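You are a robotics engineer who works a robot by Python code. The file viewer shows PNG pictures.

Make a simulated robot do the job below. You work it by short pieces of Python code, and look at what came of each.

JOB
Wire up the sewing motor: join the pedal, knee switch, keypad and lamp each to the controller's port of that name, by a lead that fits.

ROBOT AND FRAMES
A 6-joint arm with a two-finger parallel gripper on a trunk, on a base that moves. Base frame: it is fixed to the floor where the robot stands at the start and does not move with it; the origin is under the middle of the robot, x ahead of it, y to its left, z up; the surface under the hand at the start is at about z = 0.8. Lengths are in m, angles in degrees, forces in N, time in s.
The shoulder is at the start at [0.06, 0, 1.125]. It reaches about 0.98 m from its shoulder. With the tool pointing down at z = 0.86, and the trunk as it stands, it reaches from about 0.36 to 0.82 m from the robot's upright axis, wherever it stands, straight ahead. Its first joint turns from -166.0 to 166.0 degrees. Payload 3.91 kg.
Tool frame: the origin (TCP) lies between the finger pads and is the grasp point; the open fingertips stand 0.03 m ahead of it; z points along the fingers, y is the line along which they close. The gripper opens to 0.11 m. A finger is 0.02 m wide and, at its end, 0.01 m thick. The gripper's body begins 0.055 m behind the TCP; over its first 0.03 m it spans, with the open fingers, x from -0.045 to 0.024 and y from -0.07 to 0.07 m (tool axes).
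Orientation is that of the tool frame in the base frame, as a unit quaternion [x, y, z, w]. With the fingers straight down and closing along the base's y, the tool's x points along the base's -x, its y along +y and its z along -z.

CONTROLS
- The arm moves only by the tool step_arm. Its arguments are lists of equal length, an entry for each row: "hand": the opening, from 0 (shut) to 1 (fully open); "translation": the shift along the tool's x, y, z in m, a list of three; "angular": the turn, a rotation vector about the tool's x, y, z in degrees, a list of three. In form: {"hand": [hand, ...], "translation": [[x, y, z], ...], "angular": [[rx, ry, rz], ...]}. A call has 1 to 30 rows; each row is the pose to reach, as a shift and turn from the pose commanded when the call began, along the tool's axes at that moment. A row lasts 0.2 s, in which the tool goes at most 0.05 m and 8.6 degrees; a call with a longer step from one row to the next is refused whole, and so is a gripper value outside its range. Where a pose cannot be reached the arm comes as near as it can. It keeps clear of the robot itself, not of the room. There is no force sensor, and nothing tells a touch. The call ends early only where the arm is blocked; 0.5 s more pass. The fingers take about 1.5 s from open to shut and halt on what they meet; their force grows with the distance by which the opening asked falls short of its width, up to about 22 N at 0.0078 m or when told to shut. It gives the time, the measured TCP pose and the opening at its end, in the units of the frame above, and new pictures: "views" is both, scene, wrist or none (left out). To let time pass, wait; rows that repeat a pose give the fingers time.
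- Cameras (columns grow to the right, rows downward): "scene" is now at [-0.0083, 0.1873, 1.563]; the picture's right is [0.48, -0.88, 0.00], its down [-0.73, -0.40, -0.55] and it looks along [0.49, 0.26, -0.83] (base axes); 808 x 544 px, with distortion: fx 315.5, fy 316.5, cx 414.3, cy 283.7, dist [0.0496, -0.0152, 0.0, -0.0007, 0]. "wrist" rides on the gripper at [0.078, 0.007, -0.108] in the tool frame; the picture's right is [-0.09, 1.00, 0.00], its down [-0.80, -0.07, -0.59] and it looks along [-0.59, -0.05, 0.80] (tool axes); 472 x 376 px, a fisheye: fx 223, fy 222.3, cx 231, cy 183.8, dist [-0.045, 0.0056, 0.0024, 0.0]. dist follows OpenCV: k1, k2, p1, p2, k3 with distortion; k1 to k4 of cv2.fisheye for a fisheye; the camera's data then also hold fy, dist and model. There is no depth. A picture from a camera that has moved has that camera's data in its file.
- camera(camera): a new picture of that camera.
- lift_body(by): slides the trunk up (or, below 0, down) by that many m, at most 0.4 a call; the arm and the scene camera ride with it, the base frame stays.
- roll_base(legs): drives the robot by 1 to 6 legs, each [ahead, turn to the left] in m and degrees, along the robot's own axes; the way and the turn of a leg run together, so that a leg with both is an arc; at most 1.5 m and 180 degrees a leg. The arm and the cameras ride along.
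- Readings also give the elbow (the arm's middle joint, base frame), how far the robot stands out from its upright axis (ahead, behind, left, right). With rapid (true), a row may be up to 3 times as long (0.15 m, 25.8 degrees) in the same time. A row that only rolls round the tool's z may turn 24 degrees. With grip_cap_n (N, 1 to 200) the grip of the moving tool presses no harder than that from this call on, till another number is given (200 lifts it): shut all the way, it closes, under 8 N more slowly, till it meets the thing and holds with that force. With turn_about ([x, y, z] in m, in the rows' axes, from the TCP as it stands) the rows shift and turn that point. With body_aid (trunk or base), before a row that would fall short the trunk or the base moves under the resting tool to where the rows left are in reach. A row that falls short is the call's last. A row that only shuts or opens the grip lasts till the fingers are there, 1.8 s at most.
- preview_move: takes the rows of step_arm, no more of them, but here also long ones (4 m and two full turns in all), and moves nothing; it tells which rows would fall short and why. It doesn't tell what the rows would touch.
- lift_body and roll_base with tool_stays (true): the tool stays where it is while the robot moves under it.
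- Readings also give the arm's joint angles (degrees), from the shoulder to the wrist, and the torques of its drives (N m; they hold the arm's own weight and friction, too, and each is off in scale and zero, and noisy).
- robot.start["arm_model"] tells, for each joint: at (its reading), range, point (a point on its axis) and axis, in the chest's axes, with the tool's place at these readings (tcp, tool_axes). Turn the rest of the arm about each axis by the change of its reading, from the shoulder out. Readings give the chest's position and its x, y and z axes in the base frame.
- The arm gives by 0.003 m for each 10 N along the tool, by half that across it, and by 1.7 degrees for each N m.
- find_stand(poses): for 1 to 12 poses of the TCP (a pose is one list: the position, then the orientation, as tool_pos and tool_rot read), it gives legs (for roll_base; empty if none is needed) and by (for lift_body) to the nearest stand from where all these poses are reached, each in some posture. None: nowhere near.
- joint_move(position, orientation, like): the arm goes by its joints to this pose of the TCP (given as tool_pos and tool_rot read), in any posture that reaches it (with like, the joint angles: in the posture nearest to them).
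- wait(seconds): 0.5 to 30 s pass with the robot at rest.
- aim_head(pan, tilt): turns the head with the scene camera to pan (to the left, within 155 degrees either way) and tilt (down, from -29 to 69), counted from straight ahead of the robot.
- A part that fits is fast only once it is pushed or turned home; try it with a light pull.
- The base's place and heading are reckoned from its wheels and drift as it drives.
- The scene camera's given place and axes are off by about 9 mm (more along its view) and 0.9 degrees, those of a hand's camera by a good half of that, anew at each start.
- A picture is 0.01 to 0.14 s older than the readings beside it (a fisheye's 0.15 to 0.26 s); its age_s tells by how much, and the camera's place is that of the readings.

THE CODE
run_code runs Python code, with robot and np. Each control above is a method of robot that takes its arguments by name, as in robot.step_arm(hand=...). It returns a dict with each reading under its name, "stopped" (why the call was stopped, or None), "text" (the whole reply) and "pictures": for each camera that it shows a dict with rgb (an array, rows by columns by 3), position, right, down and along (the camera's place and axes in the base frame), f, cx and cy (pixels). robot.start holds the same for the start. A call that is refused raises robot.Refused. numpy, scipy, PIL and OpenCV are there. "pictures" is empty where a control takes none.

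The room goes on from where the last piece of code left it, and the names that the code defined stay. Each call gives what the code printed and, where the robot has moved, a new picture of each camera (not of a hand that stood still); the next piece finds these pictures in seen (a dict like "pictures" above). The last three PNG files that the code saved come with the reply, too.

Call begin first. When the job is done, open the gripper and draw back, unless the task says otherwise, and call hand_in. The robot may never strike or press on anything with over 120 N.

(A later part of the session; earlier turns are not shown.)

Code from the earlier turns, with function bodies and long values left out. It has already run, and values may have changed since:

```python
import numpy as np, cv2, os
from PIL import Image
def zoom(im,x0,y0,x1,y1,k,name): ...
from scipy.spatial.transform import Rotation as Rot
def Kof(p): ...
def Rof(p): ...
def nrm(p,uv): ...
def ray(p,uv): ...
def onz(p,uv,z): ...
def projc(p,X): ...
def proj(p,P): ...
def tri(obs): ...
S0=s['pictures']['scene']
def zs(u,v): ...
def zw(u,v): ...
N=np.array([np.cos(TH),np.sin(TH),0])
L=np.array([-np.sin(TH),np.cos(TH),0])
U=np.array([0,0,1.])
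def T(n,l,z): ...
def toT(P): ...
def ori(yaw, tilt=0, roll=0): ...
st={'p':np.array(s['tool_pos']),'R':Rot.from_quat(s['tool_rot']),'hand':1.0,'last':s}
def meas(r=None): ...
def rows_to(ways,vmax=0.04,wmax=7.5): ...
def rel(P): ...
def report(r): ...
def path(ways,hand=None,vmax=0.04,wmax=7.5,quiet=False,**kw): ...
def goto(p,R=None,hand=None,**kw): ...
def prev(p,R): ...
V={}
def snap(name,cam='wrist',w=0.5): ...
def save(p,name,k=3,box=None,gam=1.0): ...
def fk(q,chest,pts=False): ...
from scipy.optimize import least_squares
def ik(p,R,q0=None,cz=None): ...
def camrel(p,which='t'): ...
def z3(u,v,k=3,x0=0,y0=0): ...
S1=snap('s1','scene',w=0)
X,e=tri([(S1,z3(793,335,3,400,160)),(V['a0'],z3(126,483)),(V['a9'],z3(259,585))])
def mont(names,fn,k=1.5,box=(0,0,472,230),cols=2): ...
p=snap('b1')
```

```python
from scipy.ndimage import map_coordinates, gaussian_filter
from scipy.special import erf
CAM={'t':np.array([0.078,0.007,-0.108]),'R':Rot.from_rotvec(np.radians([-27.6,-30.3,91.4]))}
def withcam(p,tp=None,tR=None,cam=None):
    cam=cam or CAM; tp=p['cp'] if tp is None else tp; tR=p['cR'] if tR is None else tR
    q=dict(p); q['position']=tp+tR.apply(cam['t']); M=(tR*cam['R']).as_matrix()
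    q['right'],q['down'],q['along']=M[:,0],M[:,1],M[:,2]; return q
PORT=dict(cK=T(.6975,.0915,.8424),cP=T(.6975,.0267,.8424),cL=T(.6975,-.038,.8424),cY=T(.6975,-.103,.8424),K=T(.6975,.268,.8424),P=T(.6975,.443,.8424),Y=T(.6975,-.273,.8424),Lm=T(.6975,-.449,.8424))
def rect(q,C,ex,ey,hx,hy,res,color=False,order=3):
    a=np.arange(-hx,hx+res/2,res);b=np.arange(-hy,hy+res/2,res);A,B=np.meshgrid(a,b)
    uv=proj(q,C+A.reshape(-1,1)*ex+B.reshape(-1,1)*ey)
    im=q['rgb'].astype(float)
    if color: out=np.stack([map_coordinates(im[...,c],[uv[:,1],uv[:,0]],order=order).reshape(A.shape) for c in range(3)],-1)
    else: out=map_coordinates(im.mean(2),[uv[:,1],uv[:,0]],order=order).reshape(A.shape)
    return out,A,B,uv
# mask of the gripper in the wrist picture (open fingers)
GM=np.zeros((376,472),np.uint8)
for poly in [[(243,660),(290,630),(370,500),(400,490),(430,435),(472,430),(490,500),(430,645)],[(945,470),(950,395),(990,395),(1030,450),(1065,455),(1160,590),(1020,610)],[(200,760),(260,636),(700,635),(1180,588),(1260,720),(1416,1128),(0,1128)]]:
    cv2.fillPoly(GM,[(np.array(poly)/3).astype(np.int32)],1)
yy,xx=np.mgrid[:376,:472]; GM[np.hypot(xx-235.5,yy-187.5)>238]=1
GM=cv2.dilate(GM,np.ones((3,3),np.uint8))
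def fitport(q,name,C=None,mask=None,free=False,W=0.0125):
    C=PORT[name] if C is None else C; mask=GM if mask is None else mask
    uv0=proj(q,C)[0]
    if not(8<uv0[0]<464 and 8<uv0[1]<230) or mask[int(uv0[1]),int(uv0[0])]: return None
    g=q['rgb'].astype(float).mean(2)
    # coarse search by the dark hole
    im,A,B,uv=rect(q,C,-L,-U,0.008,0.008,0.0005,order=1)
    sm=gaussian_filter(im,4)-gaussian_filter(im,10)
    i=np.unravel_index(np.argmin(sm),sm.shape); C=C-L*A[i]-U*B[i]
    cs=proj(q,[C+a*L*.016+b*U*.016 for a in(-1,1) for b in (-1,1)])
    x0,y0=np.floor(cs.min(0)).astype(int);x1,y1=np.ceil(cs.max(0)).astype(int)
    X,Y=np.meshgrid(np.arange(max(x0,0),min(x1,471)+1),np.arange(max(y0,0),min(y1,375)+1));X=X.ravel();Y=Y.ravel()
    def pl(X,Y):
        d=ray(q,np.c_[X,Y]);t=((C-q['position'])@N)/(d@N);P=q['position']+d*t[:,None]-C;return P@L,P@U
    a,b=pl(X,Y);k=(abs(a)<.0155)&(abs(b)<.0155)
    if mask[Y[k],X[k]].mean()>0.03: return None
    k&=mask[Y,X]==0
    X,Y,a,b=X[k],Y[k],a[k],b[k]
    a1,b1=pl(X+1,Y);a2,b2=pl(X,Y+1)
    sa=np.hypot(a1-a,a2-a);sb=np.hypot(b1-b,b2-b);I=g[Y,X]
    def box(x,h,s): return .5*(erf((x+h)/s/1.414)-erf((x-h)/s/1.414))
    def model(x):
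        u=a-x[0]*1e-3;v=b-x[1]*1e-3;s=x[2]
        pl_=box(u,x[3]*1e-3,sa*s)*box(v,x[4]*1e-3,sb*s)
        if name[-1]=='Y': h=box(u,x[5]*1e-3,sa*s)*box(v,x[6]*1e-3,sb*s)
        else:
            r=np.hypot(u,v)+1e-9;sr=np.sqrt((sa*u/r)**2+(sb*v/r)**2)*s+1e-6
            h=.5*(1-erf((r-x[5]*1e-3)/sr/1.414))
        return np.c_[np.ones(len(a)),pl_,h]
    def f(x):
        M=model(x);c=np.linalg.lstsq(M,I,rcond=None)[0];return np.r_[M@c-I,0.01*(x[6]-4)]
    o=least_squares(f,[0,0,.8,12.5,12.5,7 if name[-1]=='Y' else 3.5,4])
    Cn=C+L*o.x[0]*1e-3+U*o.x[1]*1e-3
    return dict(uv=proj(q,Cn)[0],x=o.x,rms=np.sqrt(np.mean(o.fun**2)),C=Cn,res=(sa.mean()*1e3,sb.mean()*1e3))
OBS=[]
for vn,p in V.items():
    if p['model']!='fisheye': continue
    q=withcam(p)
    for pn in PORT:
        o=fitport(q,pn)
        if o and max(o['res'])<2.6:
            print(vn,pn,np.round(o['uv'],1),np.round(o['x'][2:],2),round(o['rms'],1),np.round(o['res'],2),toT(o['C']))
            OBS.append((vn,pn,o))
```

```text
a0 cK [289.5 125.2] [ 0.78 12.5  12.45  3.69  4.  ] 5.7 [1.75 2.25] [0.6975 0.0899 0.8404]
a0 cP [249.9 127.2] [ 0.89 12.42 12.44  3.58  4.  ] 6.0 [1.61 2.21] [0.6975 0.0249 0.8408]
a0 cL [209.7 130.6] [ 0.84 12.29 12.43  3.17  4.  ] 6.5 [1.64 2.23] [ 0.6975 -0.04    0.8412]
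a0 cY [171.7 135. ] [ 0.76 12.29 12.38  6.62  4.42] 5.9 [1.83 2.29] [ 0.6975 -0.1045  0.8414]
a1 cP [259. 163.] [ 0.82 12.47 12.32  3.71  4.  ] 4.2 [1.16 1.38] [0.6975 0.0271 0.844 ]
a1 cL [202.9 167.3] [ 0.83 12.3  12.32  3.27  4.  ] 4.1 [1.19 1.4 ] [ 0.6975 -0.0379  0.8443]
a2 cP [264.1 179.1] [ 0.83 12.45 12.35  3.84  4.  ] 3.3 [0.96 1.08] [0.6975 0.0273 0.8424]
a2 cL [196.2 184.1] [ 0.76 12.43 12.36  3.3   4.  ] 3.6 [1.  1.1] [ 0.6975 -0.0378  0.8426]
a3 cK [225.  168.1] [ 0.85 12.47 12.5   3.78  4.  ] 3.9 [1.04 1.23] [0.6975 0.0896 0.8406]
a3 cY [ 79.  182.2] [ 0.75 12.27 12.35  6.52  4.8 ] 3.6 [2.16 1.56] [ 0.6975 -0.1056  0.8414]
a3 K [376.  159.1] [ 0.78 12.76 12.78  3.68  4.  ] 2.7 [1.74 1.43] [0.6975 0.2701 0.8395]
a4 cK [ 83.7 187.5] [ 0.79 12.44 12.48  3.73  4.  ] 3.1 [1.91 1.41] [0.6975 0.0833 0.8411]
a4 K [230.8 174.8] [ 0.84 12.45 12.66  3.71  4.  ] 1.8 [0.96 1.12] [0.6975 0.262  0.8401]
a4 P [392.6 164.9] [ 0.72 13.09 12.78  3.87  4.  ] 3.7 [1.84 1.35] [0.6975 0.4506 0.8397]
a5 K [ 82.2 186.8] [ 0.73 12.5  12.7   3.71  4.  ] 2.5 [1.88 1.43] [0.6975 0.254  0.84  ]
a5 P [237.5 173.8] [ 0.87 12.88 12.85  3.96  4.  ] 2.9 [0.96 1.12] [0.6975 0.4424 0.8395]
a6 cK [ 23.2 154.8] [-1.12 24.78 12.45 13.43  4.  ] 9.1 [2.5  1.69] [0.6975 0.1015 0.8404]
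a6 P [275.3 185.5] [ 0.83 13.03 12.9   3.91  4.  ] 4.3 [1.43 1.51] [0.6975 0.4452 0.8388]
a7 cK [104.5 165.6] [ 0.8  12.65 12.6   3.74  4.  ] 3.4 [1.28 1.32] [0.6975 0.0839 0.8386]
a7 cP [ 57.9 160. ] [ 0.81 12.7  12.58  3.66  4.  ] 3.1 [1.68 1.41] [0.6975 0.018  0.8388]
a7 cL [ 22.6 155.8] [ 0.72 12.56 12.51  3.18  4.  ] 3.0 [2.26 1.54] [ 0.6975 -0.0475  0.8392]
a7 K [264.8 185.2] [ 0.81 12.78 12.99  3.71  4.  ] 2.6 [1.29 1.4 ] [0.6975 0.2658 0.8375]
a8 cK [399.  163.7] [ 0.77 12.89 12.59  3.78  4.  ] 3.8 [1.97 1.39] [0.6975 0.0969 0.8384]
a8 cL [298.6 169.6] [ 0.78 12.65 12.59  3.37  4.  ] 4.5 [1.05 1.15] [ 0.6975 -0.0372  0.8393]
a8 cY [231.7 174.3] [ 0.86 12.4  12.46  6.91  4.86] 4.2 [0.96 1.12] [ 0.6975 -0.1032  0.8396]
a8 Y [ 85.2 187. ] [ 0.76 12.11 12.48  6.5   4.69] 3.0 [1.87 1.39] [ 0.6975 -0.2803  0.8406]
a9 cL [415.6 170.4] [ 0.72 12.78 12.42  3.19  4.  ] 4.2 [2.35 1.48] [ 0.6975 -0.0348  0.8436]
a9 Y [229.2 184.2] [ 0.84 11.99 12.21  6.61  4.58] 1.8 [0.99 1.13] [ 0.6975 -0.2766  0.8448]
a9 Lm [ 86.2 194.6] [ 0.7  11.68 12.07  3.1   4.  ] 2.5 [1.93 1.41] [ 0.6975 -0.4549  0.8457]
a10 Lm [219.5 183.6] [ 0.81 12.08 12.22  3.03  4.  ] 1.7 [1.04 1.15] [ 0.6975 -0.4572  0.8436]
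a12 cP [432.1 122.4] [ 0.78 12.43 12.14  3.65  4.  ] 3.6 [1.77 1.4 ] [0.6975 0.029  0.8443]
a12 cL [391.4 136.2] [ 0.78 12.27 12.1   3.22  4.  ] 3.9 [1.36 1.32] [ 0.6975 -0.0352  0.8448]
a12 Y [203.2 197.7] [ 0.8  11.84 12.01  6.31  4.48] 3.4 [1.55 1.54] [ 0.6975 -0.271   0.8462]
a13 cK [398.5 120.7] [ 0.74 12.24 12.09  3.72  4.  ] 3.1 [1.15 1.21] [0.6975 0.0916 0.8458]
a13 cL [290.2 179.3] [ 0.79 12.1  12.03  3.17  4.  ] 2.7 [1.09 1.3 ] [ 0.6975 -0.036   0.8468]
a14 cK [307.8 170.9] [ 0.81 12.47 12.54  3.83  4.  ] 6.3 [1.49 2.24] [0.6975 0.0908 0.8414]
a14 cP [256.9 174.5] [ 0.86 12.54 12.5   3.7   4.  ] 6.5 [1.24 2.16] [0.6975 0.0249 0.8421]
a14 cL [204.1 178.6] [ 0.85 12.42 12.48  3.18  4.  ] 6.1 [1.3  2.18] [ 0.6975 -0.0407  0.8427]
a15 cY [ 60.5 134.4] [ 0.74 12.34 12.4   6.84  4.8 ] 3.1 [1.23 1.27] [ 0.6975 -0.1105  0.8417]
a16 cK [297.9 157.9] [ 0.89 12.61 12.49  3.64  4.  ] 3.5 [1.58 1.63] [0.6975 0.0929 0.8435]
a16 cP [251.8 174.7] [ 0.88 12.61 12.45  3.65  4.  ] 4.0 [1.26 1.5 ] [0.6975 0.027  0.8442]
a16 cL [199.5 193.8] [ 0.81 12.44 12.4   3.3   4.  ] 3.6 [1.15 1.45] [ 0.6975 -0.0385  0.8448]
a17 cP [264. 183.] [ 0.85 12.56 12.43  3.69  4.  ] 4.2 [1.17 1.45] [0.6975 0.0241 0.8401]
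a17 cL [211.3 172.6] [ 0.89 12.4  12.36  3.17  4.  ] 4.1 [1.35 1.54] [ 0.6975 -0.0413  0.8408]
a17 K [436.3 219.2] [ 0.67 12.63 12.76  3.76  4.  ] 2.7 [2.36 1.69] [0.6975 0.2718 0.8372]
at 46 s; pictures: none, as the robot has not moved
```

```python
OBS=[o for o in OBS if o[2]['rms']<8 and o[2]['x'][2]>0]
PN=list(PORT)
C0={'t':CAM['t'].copy(),'R':CAM['R']}
def toolpose(p,src):
    if src=='c': return p['cp'],p['cR']
    if src=='t': return p['tp'],p['tR']
    if src=='p':
        R=Rot.from_matrix(Rof(p))*C0['R'].inv(); return p['position']-R.apply(C0['t']),R
def BA(src,sp=0.0,sr=0.0,verbose=True):
    vs=sorted({o[0] for o in OBS},key=lambda s:(s[0],int(s[1:]))); nv=len(vs) if sp else 0
    def unpack(x):
        cam={'t':C0['t']+x[:3]*1e-3,'R':Rot.from_rotvec(np.radians(x[3:6]))*C0['R']}
        pts={n:PORT[n]+x[6+3*i:9+3*i]*1e-3 for i,n in enumerate(PN)}
        return cam,pts,x[30:].reshape(-1,6)
    def f(x):
        cam,pts,d=unpack(x);res=[];Q={}
        for i,v in enumerate(vs):
            tp,tR=toolpose(V[v],src)
            if nv: tp=tp+d[i,:3]*1e-3; tR=Rot.from_rotvec(np.radians(d[i,3:]))*tR
            Q[v]=withcam(V[v],tp,tR,cam)
        for v,pn,o in OBS: res+=list((proj(Q[v],pts[pn])[0]-o['uv'])/0.15)
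        res+=list(x[:3]/5)+list(x[3:6]/0.6)
        if nv: res+=list((d[:,:3]/sp).ravel())+list((d[:,3:]/sr).ravel())
        return np.array(res)
    o=least_squares(f,np.zeros(30+6*nv));cam,pts,d=unpack(o.x)
    e=o.fun[:2*len(OBS)]*.15
    cov=np.linalg.inv(o.jac.T@o.jac)
    print(src,'rms px',np.sqrt(np.mean(e**2)).round(3),'cost',round(o.cost,1),'cam',o.x[:6].round(2),'sd',np.sqrt(np.diag(cov))[:6].round(2))
    if verbose:
        for n in PN: print('  ',n,toT(pts[n]))
        if nv:
            for v,dd in zip(vs,d): print('  ',v,toT(dd[:3]).round(1),toT(dd[3:]).round(2))
    return cam,pts,dict(zip(vs,d))
for src in 'ctp': BA(src,verbose=False)
for src in 'ctp': BA(src,0.7,0.15,verbose=(src!='t'))
```

```text
c rms px 0.721 cost 1019.0 cam [-7.69 -7.26  1.16 -0.14  0.29 -0.15] sd [0.21 0.18 0.21 0.03 0.04 0.02]
t rms px 0.432 cost 367.6 cam [-10.07  -4.07   1.28  -0.19   0.59  -0.34] sd [0.21 0.18 0.21 0.03 0.04 0.02]
p rms px 0.479 cost 450.8 cam [-8.87 -3.06  1.81  0.17  0.2  -0.21] sd [0.21 0.18 0.21 0.03 0.04 0.02]
c rms px 0.033 cost 26.7 cam [-7.3  -6.19  1.31 -0.01  0.17 -0.08] sd [0.97 0.81 1.21 0.09 0.17 0.09]
   cK [0.6991 0.0836 0.8459]
   cP [0.7    0.0196 0.8458]
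   cL [ 0.7006 -0.0444  0.8458]
   cY [ 0.7014 -0.1083  0.8456]
   K [0.6959 0.2568 0.8466]
   P [0.6956 0.4365 0.8462]
   Y [ 0.7035 -0.2823  0.8453]
   Lm [ 0.707  -0.4635  0.8443]
   a0 [-0.1  0.6  0.2] [ 0.02 -0.02  0.12]
   a1 [-0.7 -0.9 -1.3] [-0.06  0.15 -0.07]
   a2 [-0.6 -1.2  0. ] [-0.05  0.01 -0.07]
   a3 [ 0.  -0.4  0.5] [-0.03 -0.03  0.03]
   a4 [ 0.2  0.3 -0.1] [ 0.   -0.    0.03]
   a5 [-0.1 -0.1  0.1] [-0.01 -0.   -0.03]
   a6 [-0.3  0.1 -0.3] [-0.01  0.04  0.03]
   a7 [ 0.4 -0.2  0.8] [-0.1  -0.08 -0.03]
   a8 [2.2 0.6 1.3] [ 0.04 -0.14 -0.05]
   a9 [-0.3  0.3 -0.9] [ 0.06  0.07 -0.03]
   a10 [ 0.1 -0.   0.2] [-0.   -0.02  0.  ]
   a12 [-0.7 -0.8  0.5] [-0.05 -0.   -0.03]
   a13 [-0.1  0.8 -0.2] [0.   0.02 0.09]
   a14 [-0.2  0.9 -0.2] [0.03 0.03 0.14]
   a15 [-0.4  0.  -0.5] [ 0.05  0.05 -0.04]
   a16 [-0.1 -0.2  0.1] [ 0.08 -0.   -0.07]
   a17 [ 0.4  0.3 -0.2] [ 0.07 -0.01 -0.04]
t rms px 0.028 cost 15.1 cam [-9.04 -3.97  1.93  0.    0.29 -0.2 ] sd [0.97 0.81 1.2  0.09 0.17 0.09]
p rms px 0.021 cost 14.5 cam [-8.55 -3.44  2.18  0.18  0.05 -0.23] sd [0.97 0.81 1.21 0.09 0.17 0.09]
   cK [0.7015 0.0866 0.8464]
   cP [0.7023 0.0227 0.8464]
   cL [ 0.7031 -0.0414  0.8464]
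   cY [ 0.7037 -0.1053  0.8466]
   K [0.6992 0.2609 0.846 ]
   P [0.6978 0.4417 0.8456]
   Y [ 0.706  -0.2792  0.8465]
   Lm [ 0.7091 -0.4596  0.8461]
   a0 [-0.3  0.2  0. ] [0.04 0.04 0.02]
   a1 [-0.1 -0.8  0.1] [-0.04 -0.01 -0.07]
   a2 [-0.1  0.3  0.2] [ 0.02 -0.01  0.  ]
   a3 [-0.3  0.8 -0.9] [0.02 0.07 0.03]
   a4 [ 0.1  0.3 -0.6] [ 0.07  0.03 -0.06]
   a5 [ 0.2 -0.4  0.7] [-0.08 -0.05 -0.01]
   a6 [-0.4  0.6 -0.1] [0.03 0.03 0.07]
   a7 [ 0.2 -0.5 -0.6] [0.01 0.03 0.03]
   a8 [0.1 0.1 0.2] [-0.03 -0.01 -0.04]
   a9 [-0.5  0.2 -0.2] [0.03 0.03 0.07]
   a10 [-0.  0. -0.] [ 0.  0. -0.]
   a12 [ 0.2 -0.1 -0.3] [-0.02  0.01 -0.01]
   a13 [0.3 0.1 0.5] [ 0.   -0.05  0.01]
   a14 [-0.7 -0.4 -0.8] [-0.07  0.11  0.  ]
   a15 [0.4 0.3 0.2] [-0.01 -0.03  0.06]
   a16 [ 0.6 -0.5  0.4] [ 0.   -0.07 -0.07]
   a17 [ 0.3 -0.3  1. ] [-0.01 -0.1   0.01]
at 46 s; pictures: none, as the robot has not moved
```

```python
_tp=toolpose
def toolpose(p,src):
    if src=='m':
        a,Ra=_tp(p,'t');b,Rb=_tp(p,'p');Rc=p['cR']
        Rm=Rot.from_quat(np.array([Ra.as_quat(),Rb.as_quat()])).mean()
        return (a+b)/2,Rm
    return _tp(p,src)
# nominal camera-in-tool as the robot states it (mean over the views)
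W=[p for p in V.values() if p['model']=='fisheye']
ts=np.array([camrel(p)[0] for p in W]);rs=np.array([camrel(p)[1] for p in W])
print(ts.mean(0),ts.std(0),rs.mean(0),rs.std(0))
C0={'t':ts.mean(0),'R':Rot.from_rotvec(np.radians(rs.mean(0)))}
BA('m',verbose=False)
cam,pts,dd=BA('m',0.4,0.08)
def draw(q,polys,fn,k=4,box=(100,100,372,230),gam=0.7,cols=None):
    im=cv2.resize(q['rgb'][box[1]:box[3],box[0]:box[2]],None,fx=k,fy=k,interpolation=cv2.INTER_CUBIC)
    im=(255*(im/255.)**gam).astype(np.uint8).copy()
    for j,P in enumerate(polys):
        P=np.array(P);PP=np.vstack([np.linspace(P[i],P[i+1],6) for i in range(len(P)-1)]) if len(P)>1 else P
        uv=(proj(q,PP)-box[:2]+.5)*k-.5
        c=cols[j] if cols else (255,0,255)
        if len(P)>1: cv2.polylines(im,[np.round(uv*16).astype(np.int32)],False,c,1,cv2.LINE_AA,4)
        else: cv2.circle(im,tuple(np.round(uv[0]*16).astype(int)),40,c,1,cv2.LINE_AA,4)
    if fn: Image.fromarray(im).save(fn)
    return im
def intool(p,cam=None): return withcam(p,np.zeros(3),Rot.identity(),cam)
def fingers(op):
    out=[]
    for sg in(-1,1):
        y=sg*op/2
        out.append([(.01,y,-.03),(.01,y,.03),(-.01,y,.03),(-.01,y,-.03)])
        out.append([(.01,y,.03),(.01,y+sg*.01,.03),(.01,y+sg*.01,.01)])
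    return out
draw(intool(V['b0'],cam),fingers(.11),'z1.png',5)
draw(intool(V['b0'],C0),fingers(.11),'z2.png',5)
```

```text
[ 0.0775  0.0067 -0.109 ] [0.0007 0.0011 0.0007] [-27.5805 -30.1377  91.4823] [0.0899 0.113  0.0959]
m rms px 0.314 cost 195.3 cam [-9.19 -3.41  2.07  0.04  0.34 -0.29] sd [0.21 0.18 0.21 0.03 0.04 0.02]
m rms px 0.041 cost 19.5 cam [-8.86 -3.55  2.38  0.13  0.18 -0.24] sd [0.62 0.51 0.74 0.06 0.11 0.06]
   cK [0.7015 0.0866 0.8461]
   cP [0.7022 0.0227 0.8461]
   cL [ 0.703  -0.0413  0.8461]
   cY [ 0.7038 -0.1053  0.8461]
   K [0.6992 0.2608 0.8457]
   P [0.697  0.4412 0.8457]
   Y [ 0.7061 -0.2792  0.8459]
   Lm [ 0.7084 -0.459   0.8459]
   a0 [-0.4  0.  -0.1] [-0.01  0.06  0.01]
   a1 [ 0.1 -0.2  0.2] [-0.01 -0.01 -0.02]
   a2 [-0.  -0.7  0.1] [-0.01 -0.   -0.04]
   a3 [-0.   0.2 -0.3] [-0.02  0.02  0.01]
   a4 [-0.1  0.3 -0.2] [ 0.01  0.01 -0.03]
   a5 [ 0.2 -0.2  0.7] [-0.04 -0.04 -0.02]
   a6 [-0.3  0.2 -0.3] [-0.01  0.03  0.03]
   a7 [ 0.1 -0.1 -0.5] [0.05 0.03 0.03]
   a8 [0.3 0.1 0.1] [-0.01 -0.01 -0.04]
   a9 [-0.3  0.1 -0.4] [0.01 0.03 0.01]
   a10 [ 0. -0.  0.] [-0. -0.  0.]
   a12 [ 0.  -0.1 -0. ] [-0.05  0.    0.02]
   a13 [0.3 0.3 0.7] [ 0.01 -0.06  0.04]
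   a14 [-0.4 -0.1 -0.3] [-0.01  0.05  0.  ]
   a15 [ 0.1  0.3 -0. ] [ 0.02 -0.    0.03]
   a16 [ 0.3 -0.2  0.2] [ 0.02 -0.02 -0.04]
   a17 [0.2 0.  0.3] [ 0.02 -0.03  0.  ]
at 46 s; pictures: z1.png, z2.png
```

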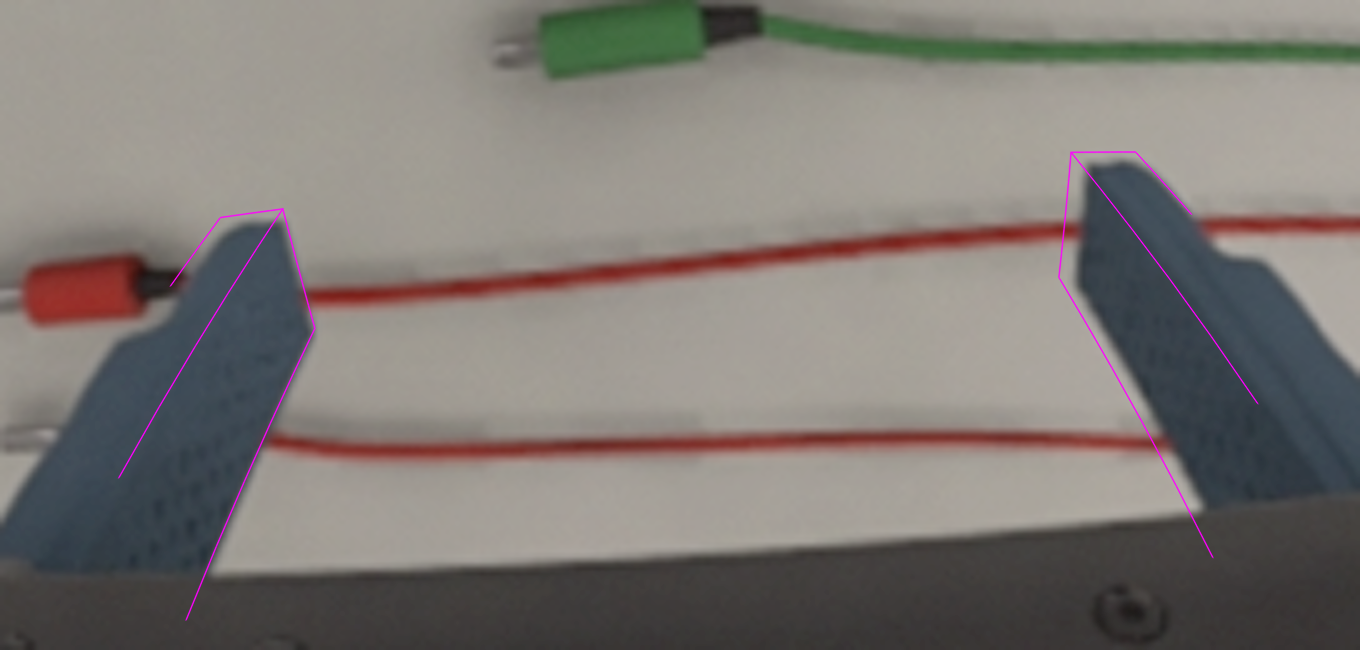

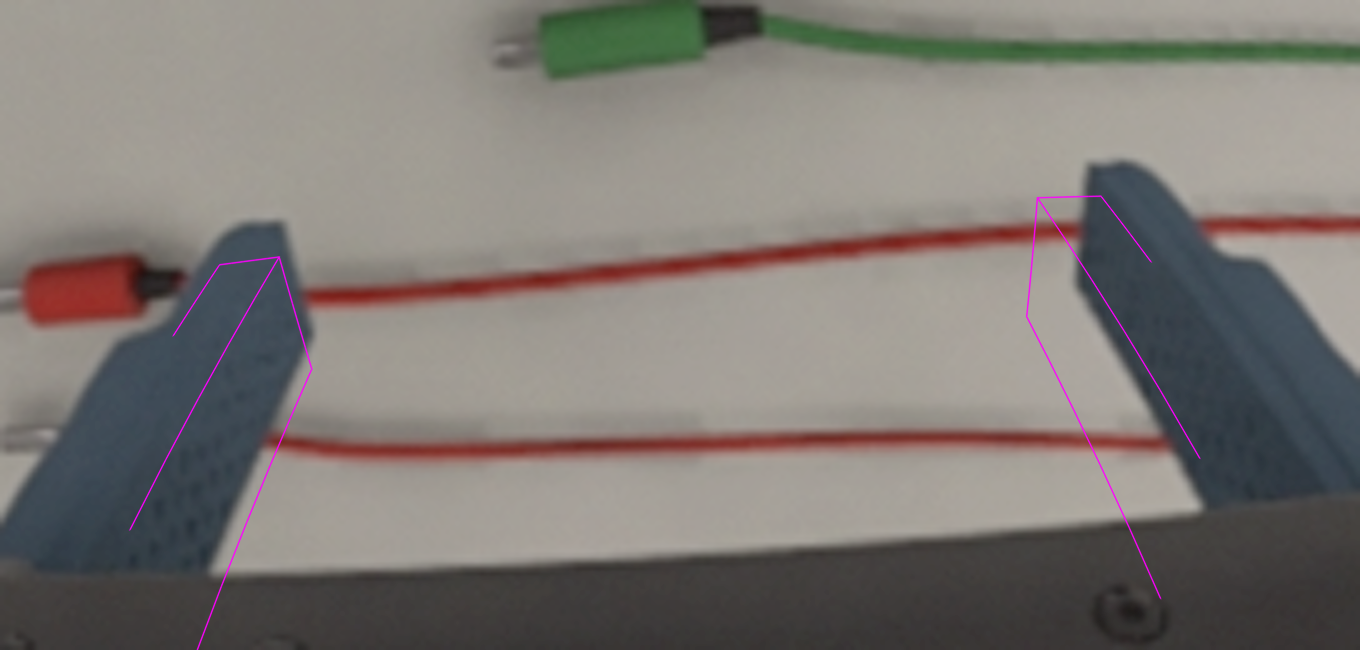

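```python
CAM=cam; PORT=dict(pts)
goto(T(0.53,-0.20,0.90),ori(46,10))
def grip(h,**kw):
    st['hand']=h; r=robot.step_arm(hand=[h],translation=[[0,0,0]],angular=[[0,0,0]],**kw); st['last']=r; return r
for i,op in enumerate([0.11,0.085,0.06,0.035,0.014,0.0]):
    grip(op/0.11); p=snap('f%d'%i,w=1.0); print(op,p['open'])
mont(['f%d'%i for i in range(6)],'z1.png',3,(120,115,356,225))
grip(1.0)
extra=[(T(0.64,0.02,0.90),ori(46,5)),(T(0.64,0.0,0.875),ori(46,35)),(T(0.58,0.0,0.95),ori(46,35)),(T(0.61,-0.05,0.90),ori(-5,20)),(T(0.61,0.06,0.90),ori(100,20)),(T(0.62,0.0,0.93),ori(46,15,30)),(T(0.62,0.0,0.93),ori(46,15,-30)),(T(0.63,0.0,0.93),ori(46,-5))]
for P,R in extra: print(ik(P,R))
```

```text
t 47.9 T [ 0.5294 -0.198   0.9005] err mm [-0.6  2.   0.5] rot [0.3  0.15 0.11] open 0.11 J [-27.0, 22.3, 0.0, 111.5, 5.7, 37.2, -23.4] stop None
0.11 0.11
0.085 0.0851
0.06 0.0599
0.035 0.0349
0.014 0.0142
0.0 0.0
(array([-52.,  35.,   0.,  90.,  -1.,  50.,   7.]), np.float64(0.0))
(array([-51.,  29.,   0., 113., -41.,   4.,  46.]), np.float64(0.0))
(array([-52.,  14.,   0., 121., -19.,  10.,  24.]), np.float64(0.0))
(array([-51.,  29.,   0., 103., -26.,  40.,  75.]), np.float64(0.0))
(array([-51.,  29.,   0., 102.,  25.,  38., -67.]), np.float64(0.0))
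(array([-40.,  28.,   0., 102.,  45.,  46., -33.]), np.float64(0.0))
(array([-61.,  30.,   0.,  99., -43.,  52.,  39.]), np.float64(0.0))
(array([-50.,  36.,   0.,  83.,   0.,  66.,   4.]), np.float64(0.0))
at 60 s; pictures: scene, wrist, z1.png
```

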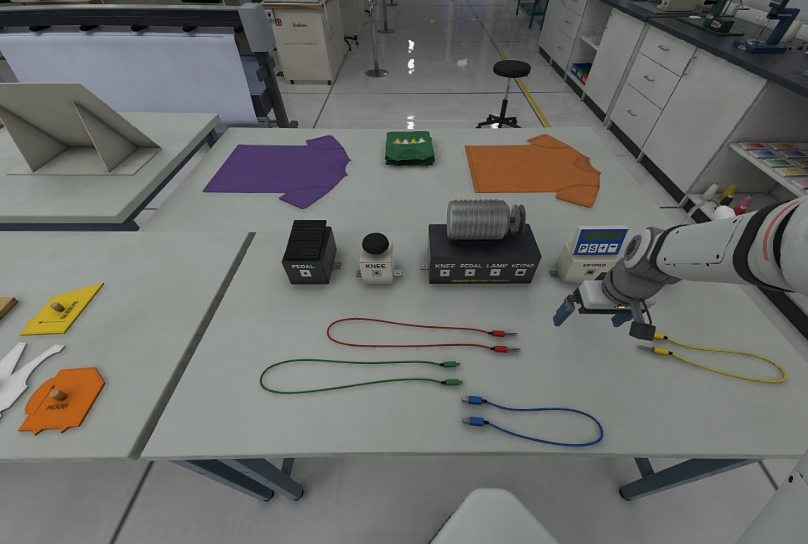

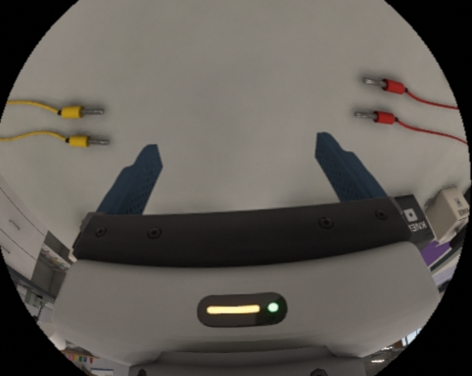

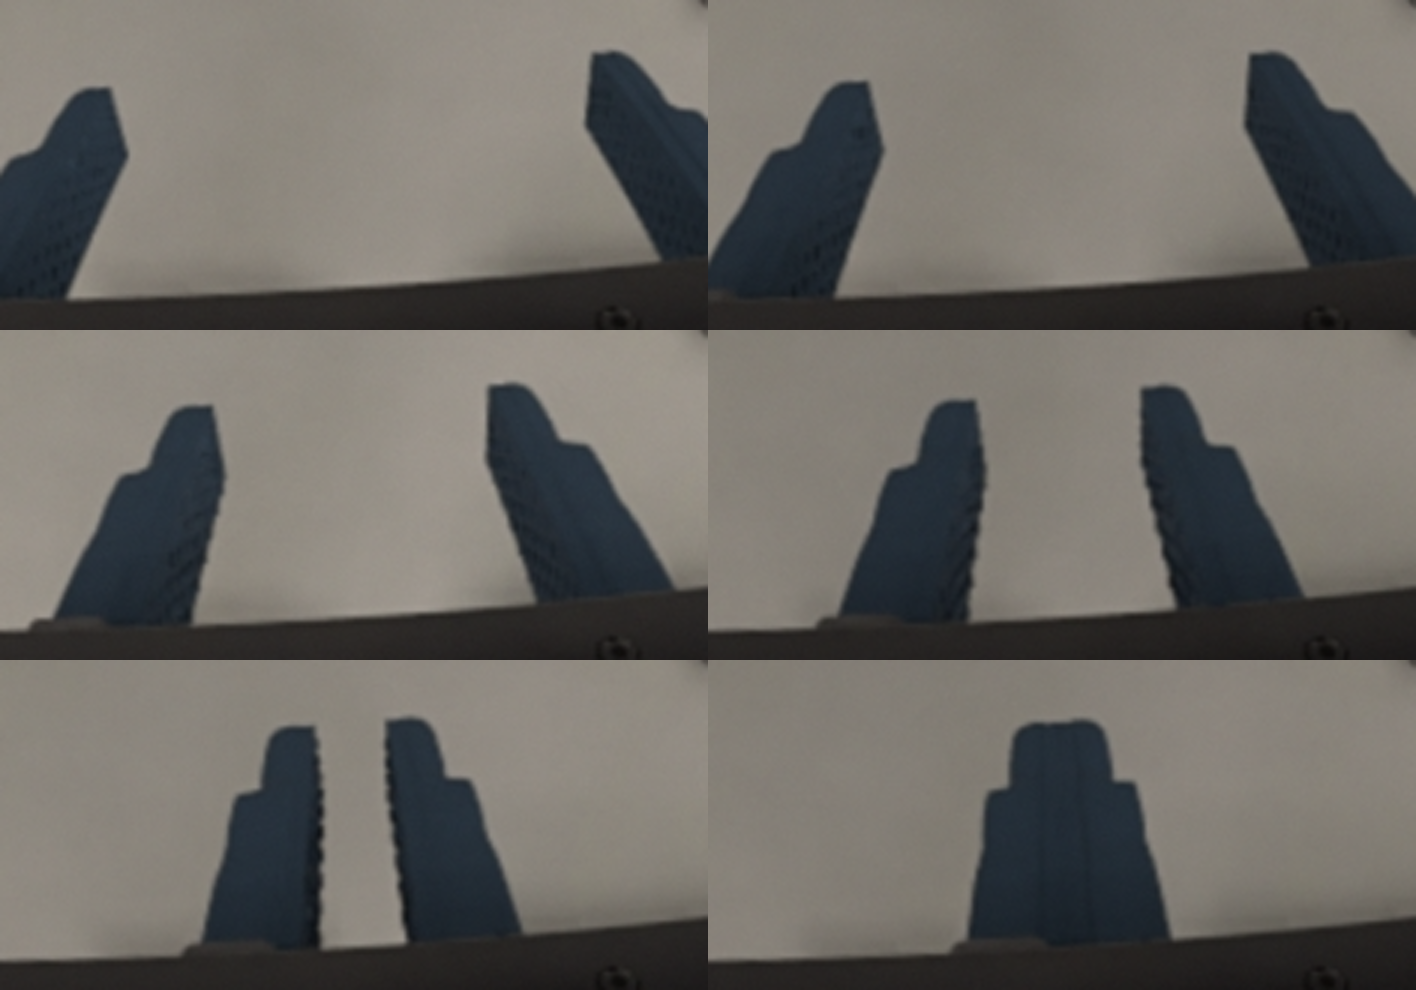

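```python
extra=[(T(0.64,0.02,0.90),ori(46,5)),(T(0.63,0.0,0.875),ori(46,30)),(T(0.58,0.0,0.96),ori(46,32)),(T(0.61,-0.05,0.90),ori(-5,20)),(T(0.61,0.0,0.91),ori(46,15)),(T(0.61,0.06,0.90),ori(100,20)),(T(0.62,0.0,0.93),ori(46,15,30)),(T(0.62,0.0,0.93),ori(46,15,-30)),(T(0.62,0.0,0.94),ori(46,0))]
for i,(P,R) in enumerate(extra):
    goto(P,R,quiet=True); snap('c%d'%i)
def addobs(names):
    global OBS
    OBS=[o for o in OBS if o[0] not in names]
    for vn in names:
        q=withcam(V[vn],*toolpose(V[vn],'m'))
        for pn in PORT:
            o=fitport(q,pn)
            if o and max(o['res'])<2.6 and o['rms']<8 and 0.5<o['x'][2]<1.1 and abs(o['x'][3]-12.5)<.7: OBS.append((vn,pn,o))
addobs([k for k in V if k[0] in 'ac'])
print(len(OBS))
cam,pts,dd=BA('m',0.4,0.08)
FC={0:[(110,87),(128,155),(593,53),(585,125)],1:[(868-708,81),(885-708,150),(1250-708,54),(1244-708,127)],2:[(213,405-330),(226,477-330),(488,385-330),(485,458-330)],3:[(975-708,400-330),(987-708,470-330),(1141-708,387-330),(1141-708,462-330)],4:[(315,726-660),None,(386,720-660),None]}
for j,nm in [(0,'near'),(1,'far')]:
    def f(x):
        res=[]
        for i,c in FC.items():
            for sg,uv in ((-1,c[j]),(1,c[j+2])):
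                if uv: res+=list(proj(intool(V['f0'],cam),[x[0],x[1]+sg*(V['f%d'%i]['open']/2+x[3]),x[2]])[0]-z3(*uv,3,120,115))
        return res
    o=least_squares(f,[0,0,.03,0]);print(nm,o.x,np.round(o.fun,1))
```

```text
66
m rms px 0.042 cost 34.6 cam [-8.74 -4.22  2.5   0.12  0.17 -0.26] sd [0.4  0.33 0.45 0.05 0.08 0.05]
   cK [0.7014 0.0861 0.8459]
   cP [0.7022 0.0222 0.8459]
   cL [ 0.703  -0.0419  0.8459]
   cY [ 0.704  -0.1058  0.8457]
   K [0.6992 0.2603 0.8455]
   P [0.6968 0.4405 0.8457]
   Y [ 0.7057 -0.2798  0.846 ]
   Lm [ 0.5975 -0.4472  0.8999]
   a0 [-0.4  0.1 -0.2] [-0.01  0.06  0.02]
   a1 [ 0.  -0.2  0.1] [-0.01 -0.01 -0.01]
   a2 [-0.  -0.6  0. ] [-0.01 -0.   -0.04]
   a3 [ 0.1  0.3 -0.5] [-0.    0.02  0.02]
   a4 [-0.2  0.3 -0.2] [ 0.03  0.02 -0.04]
   a5 [ 0.1 -0.3  0.7] [-0.04 -0.04 -0.03]
   a6 [-0.4  0.2 -0.3] [-0.01  0.04  0.03]
   a7 [-0.  -0.1 -0.6] [0.05 0.04 0.02]
   a8 [0.3 0.1 0. ] [ 0.01 -0.01 -0.04]
   a9 [-0.2  0.1 -0.3] [-0.    0.03  0.01]
   a10 [ 0. -0.  0.] [ 0. -0. -0.]
   a12 [ 0.1 -0.2  0.1] [-0.06 -0.01  0.  ]
   a13 [0.5 0.2 0.8] [ 0.   -0.07  0.03]
   a14 [-0.4 -0.1 -0.3] [-0.02  0.05  0.01]
   a15 [-0.   0.3 -0.2] [0.03 0.01 0.01]
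   a16 [ 0.3 -0.2  0.3] [ 0.01 -0.03 -0.04]
   a17 [0.2 0.1 0.1] [ 0.01 -0.02 -0.01]
   a18 [-0.1  0.1  0.1] [ 0.02 -0.    0.03]
   c0 [-0.5  0.1 -0.4] [ 0.01  0.04 -0.01]
   c1 [ 0.1 -0.3 -0.1] [ 0.01  0.   -0.02]
   c2 [ 0.2 -0.5  0.1] [-0.03 -0.03 -0.05]
   c3 [-0.2 -0.1  0.2] [-0.05 -0.01  0.03]
   c4 [-0.1  0.4 -0. ] [0.02 0.   0.03]
   c5 [ 0.6 -0.2  1. ] [-0.05 -0.09  0.02]
   c6 [-0.  -0.1 -0. ] [-0.    0.   -0.01]
   c7 [-0.2  0.1 -0.2] [ 0.02  0.02 -0.  ]
   c8 [ 0.1  0.5 -0.1] [ 0.06  0.   -0.  ]
near [0.0091 0.0007 0.0282 0.0008] [-0.  -0.1 -0.1  0.  -0.1 -0.1  0.  -0.  -0.  -0.1  0.1  0.2  0.3 -0.2
 -0.   0.3 -0.2 -0.2  0.   0.2]
far [-0.0095  0.0006  0.0277  0.0005] [ 0.1 -0.  -0.1 -0.3 -0.3  0.2  0.1 -0.3  0.3 -0.3  0.1  0.2 -0.   0.7
 -0.1 -0.1]
at 79 s; pictures: scene, wrist
```

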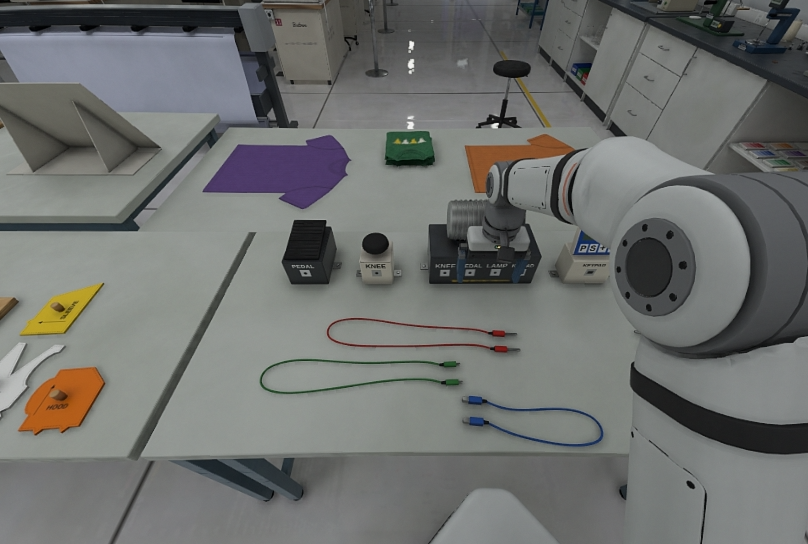

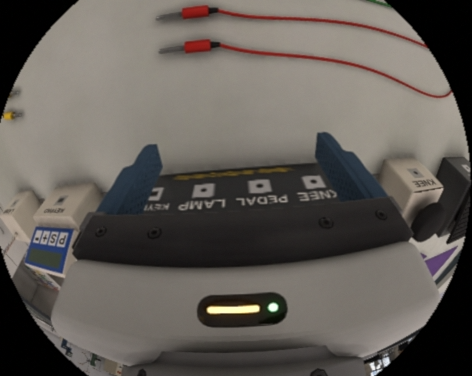

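```python
pts['Lm']=T(0.7084,-0.4597,0.8459)
CAM={'t':cam['t']+np.array([0,-0.0005,0.0003]),'R':cam['R']}
PORT={k:v+T(0,-0.0005,-0.0003) for k,v in pts.items()}
A=np.array([toT(v) for v in PORT.values()]);co=np.polyfit(A[:,1],A[:,0],1);print(co,A[:,0]-np.polyval(co,A[:,1]))
TH=np.radians(46.0)-np.arctan(co[0]);HD=np.degrees(TH);print(HD)
N=np.array([np.cos(TH),np.sin(TH),0]);L=np.array([-np.sin(TH),np.cos(TH),0])
for k,v in PORT.items(): print(k,toT(v))
def Q(n):
    p=V[n] if isinstance(n,str) else n
    return withcam(p,*toolpose(p,'m'))
for nm,a,b,c in [('corner',(916,325),(991,399),(1043,423)),('cornerR',(470,364),(401,446),(354,479))]:
    X,e=tri([(Q('a0'),z3(*a)),(Q('a1'),z3(*b)),(Q('a2'),z3(*c))]);print(nm,toT(X),e)
from scipy.spatial import ConvexHull
def colmap(im,col):
    im=im.astype(float);r,g,b=im[...,0],im[...,1],im[...,2]
    return {'r':r-(g+b)/2,'g':g-(r+b)/2,'b':b-(r+g)/2+8,'y':(r+g)/2-b}[col]
def contour(q,col,uv,k=4):
    m=colmap(q['rgb'],col);u,v=int(round(uv[0])),int(round(uv[1]))
    x0,y0,x1,y1=max(u-45,0),max(v-45,0),min(u+46,472),min(v+46,376)
    sub=m[y0:y1,x0:x1];bg=np.median(sub)
    w=gaussian_filter(sub,1.5);loc=w[max(v-y0-5,0):v-y0+6,max(u-x0-5,0):u-x0+6];i=np.unravel_index(np.argmax(loc),loc.shape)
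    sv,su=i[0]+max(v-y0-5,0),i[1]+max(u-x0-5,0);pk=w[sv,su]
    if pk-bg<18: return None
    big=cv2.resize(sub,None,fx=k,fy=k,interpolation=cv2.INTER_CUBIC)
    n,lab=cv2.connectedComponents((big>bg+0.42*(pk-bg)).astype(np.uint8))
    id_=lab[sv*k+k//2,su*k+k//2]
    if id_==0: return None
    c=max(cv2.findContours((lab==id_).astype(np.uint8),cv2.RETR_EXTERNAL,cv2.CHAIN_APPROX_NONE)[0],key=len)[:,0].astype(float)
    return ((c+.5)/k-.5+[x0,y0])[::3]
def frame(yaw,pitch,roll=0): return (Rot.from_euler('z',yaw,degrees=True)*Rot.from_euler('y',-pitch,degrees=True)*Rot.from_euler('x',roll,degrees=True)).as_matrix()
def bodypts(C,M,Lb,r,h=None):
    if h is None:
        a=np.linspace(0,2*np.pi,32,endpoint=False);ring=np.c_[0*a,r*np.cos(a),r*np.sin(a)]
    else: ring=np.array([[0,sy*r,sz*h] for sy,sz in((1,1),(1,-1),(-1,-1),(-1,1))])
    return np.vstack([ring+[x,0,0] for x in(-Lb/2,0,Lb/2)])@M.T+C
def hulld(uvm,c):
    E=ConvexHull(uvm).equations; return (c@E[:,:2].T+E[:,2]).max(1)
def fitplug(col,C,yaw,names,dims=None,zfix=None,verbose=True):
    data=[]
    for n in names:
        q=Q(n);uv=proj(q,C)[0]
        if not(10<uv[0]<462 and 6<uv[1]<215) or np.linalg.norm(C-q['position'])>0.27: continue
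        c=contour(q,col,uv)
        if c is None or np.ptp(c,axis=0).max()>75: continue
        msk=q.get('mask',GM)
        if c[:,1].min()<1 or msk[c[:,1].round().astype(int),c[:,0].round().astype(int)].any(): continue
        data.append((n,q,c))
    d0=np.array(dims if dims is not None else [30,7,5])
    def f(x):
        Cc=C+x[:3]*1e-3;M=frame(yaw+x[3],x[4]);res=[]
        for i,(n,q,c) in enumerate(data):
            P=bodypts(Cc+x[8+3*i:11+3*i]*1e-3,M,x[5]*1e-3,x[6]*1e-3,x[7]*1e-3 if col=='b' else None)
            res+=list(hulld(proj(q,P),c)/0.4*np.sqrt(20/len(c)))
        res+=list(x[8:]/0.45)+[x[4]/2]+list((x[5:8]-d0)/(0.05 if dims is not None else 20))
        if zfix: res+=[(Cc[2]-zfix)/0.0003]
        return res
    o=least_squares(f,np.r_[0,0,0,0,0,d0,np.zeros(3*len(data))],loss='soft_l1')
    x=o.x;Cc=C+x[:3]*1e-3
    if verbose: print(col,toT(Cc),'yaw',round(yaw+x[3],1),'pitch',round(x[4],1),'dims',x[5:8].round(2),'cost',round(o.cost,1),[d[0] for d in data])
    return dict(C=Cc,yaw=yaw+x[3],pitch=x[4],dims=x[5:8],col=col)
PL={}
names=[k for k in V if V[k]['model']=='fisheye' and k not in('f1','f2','f3','f4','f5')]
for n,(vn,uv,yaw) in dict(r1=('a18',(197,92),-44),r2=('a18',(192,50),-44),g1=('b0',(224,107),-44),g2=('b0',(216,62),-44),b1=('b1',(243,63),136),b2=('b1',(243,8),136),y1=('a11',(185,59),126),y2=('a11',(167,20),126)).items():
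    C=onz(Q(vn),uv,0.809)[0]
    PL[n]=fitplug(n[0],C,yaw,names)
```

```text
[-0.0127  0.7025] [-0.     -0.      0.      0.0002  0.0001 -0.0001 -0.0003  0.0001]
46.72670149211693
cK [0.7024 0.0767 0.8456]
cP [0.7024 0.0128 0.8456]
cL [ 0.7024 -0.0513  0.8456]
cY [ 0.7026 -0.1153  0.8454]
K [0.7025 0.2509 0.8452]
P [0.7023 0.4312 0.8454]
Y [ 0.7021 -0.2892  0.8457]
Lm [ 0.7025 -0.4691  0.8456]
corner [0.7041 0.1143 0.8031] [array([-0. , -0.3]), array([0.7, 0.1]), array([-0.8,  0.4])]
cornerR [ 0.7064 -0.1534  0.801 ] [array([-0.3, -0.3]), array([0.4, 0.5]), array([ 0. , -0.1])]
r [ 0.5457 -0.0387  0.8103] yaw -45.6 pitch -5.5 dims [24.    6.14  5.  ] cost 164.0 ['a1', 'a3', 'a13', 'a14', 'a16', 'a17', 'a18', 'f0', 'c0', 'c2', 'c3', 'c4', 'c6', 'c7', 'c8']
r [ 0.5061 -0.0368  0.8087] yaw -46.5 pitch -0.4 dims [24.48  6.14  5.  ] cost 73.3 ['a14', 'a18', 'b1', 'f0', 'c3', 'c8']
g [0.4695 0.0804 0.8087] yaw -40.6 pitch 3.4 dims [23.59  5.09  5.  ] cost 51.2 ['a15', 'b0', 'c5']
g [0.4306 0.0787 0.8061] yaw -39.5 pitch -3.5 dims [25.09  5.35  5.  ] cost 11.1 ['b0', 'b1']
b [0.3925 0.0353 0.8108] yaw 132.3 pitch 1.7 dims [25.69  5.85  2.33] cost 12.4 ['b0', 'b1']
b [0.353  0.0389 0.809 ] yaw 136.0 pitch 0.0 dims [30.  7.  5.] cost 0.0 []
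y [ 0.5408 -0.3884  0.8124] yaw 126.3 pitch 11.2 dims [22.95  6.16  5.  ] cost 26.6 ['a9', 'a11']
y [ 0.5025 -0.3798  0.8084] yaw 123.9 pitch 7.0 dims [23.22  6.3   5.  ] cost 26.2 ['a11', 'f0']
at 79 s; pictures: none, as the robot has not moved
```

```python
for P,R in [(T(0.526,-0.04,0.89),ori(-46,20)),(T(0.546,-0.04,0.83),ori(-46,20)),(T(0.685,0.431,0.865),ori(HD,20)),(T(0.685,0.431,0.865),ori(HD,25))]: print(ik(P,R))
goto(T(0.58,-0.03,0.875),ori(HD,20)); snap('r0')
goto(T(0.55,-0.05,0.89),ori(0,20)); snap('r1')
goto(T(0.526,-0.08,0.875),ori(-46,20)); snap('r2')
save(V['r0'],'z1.png',5,(120,0,400,130),0.8);save(V['r2'],'z2.png',5,(100,20,380,200),0.8)
```

```text
(array([-55.,  26.,   0., 110., -25.,  51., 119.]), np.float64(0.0))
(array([-55.,  34.,   0., 108., -28.,  46., 122.]), np.float64(0.0))
(array([-86.,  65.,   0.,  40., -15.,  60.,  45.]), np.float64(0.0))
(array([-87.,  62.,   0.,  47., -20.,  53.,  50.]), np.float64(0.0))
t 80.5 T [ 0.5806 -0.0315  0.8751] err mm [ 0.6 -1.5  0.1] rot [-0.15 -0.13 -0.08] open 0.1101 J [-48.4, 24.4, 0.0, 115.3, -2.1, 20.1, 3.4] stop None
t 82.7 T [ 0.5495 -0.0487  0.8892] err mm [-0.5  1.3 -0.8] rot [ 0.08 -0.14 -0.21] open 0.1101 J [-52.4, 22.3, 0.0, 115.7, -29.9, 33.0, 76.6] stop None
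t 84.9 T [ 0.5256 -0.0792  0.8734] err mm [-0.4  0.8 -1.6] rot [ 0.28 -0.14 -0.08] open 0.1101 J [-50.8, 26.7, 0.0, 111.3, -27.1, 47.7, 116.3] stop None
at 85 s; pictures: scene, wrist, z1.png, z2.png
```

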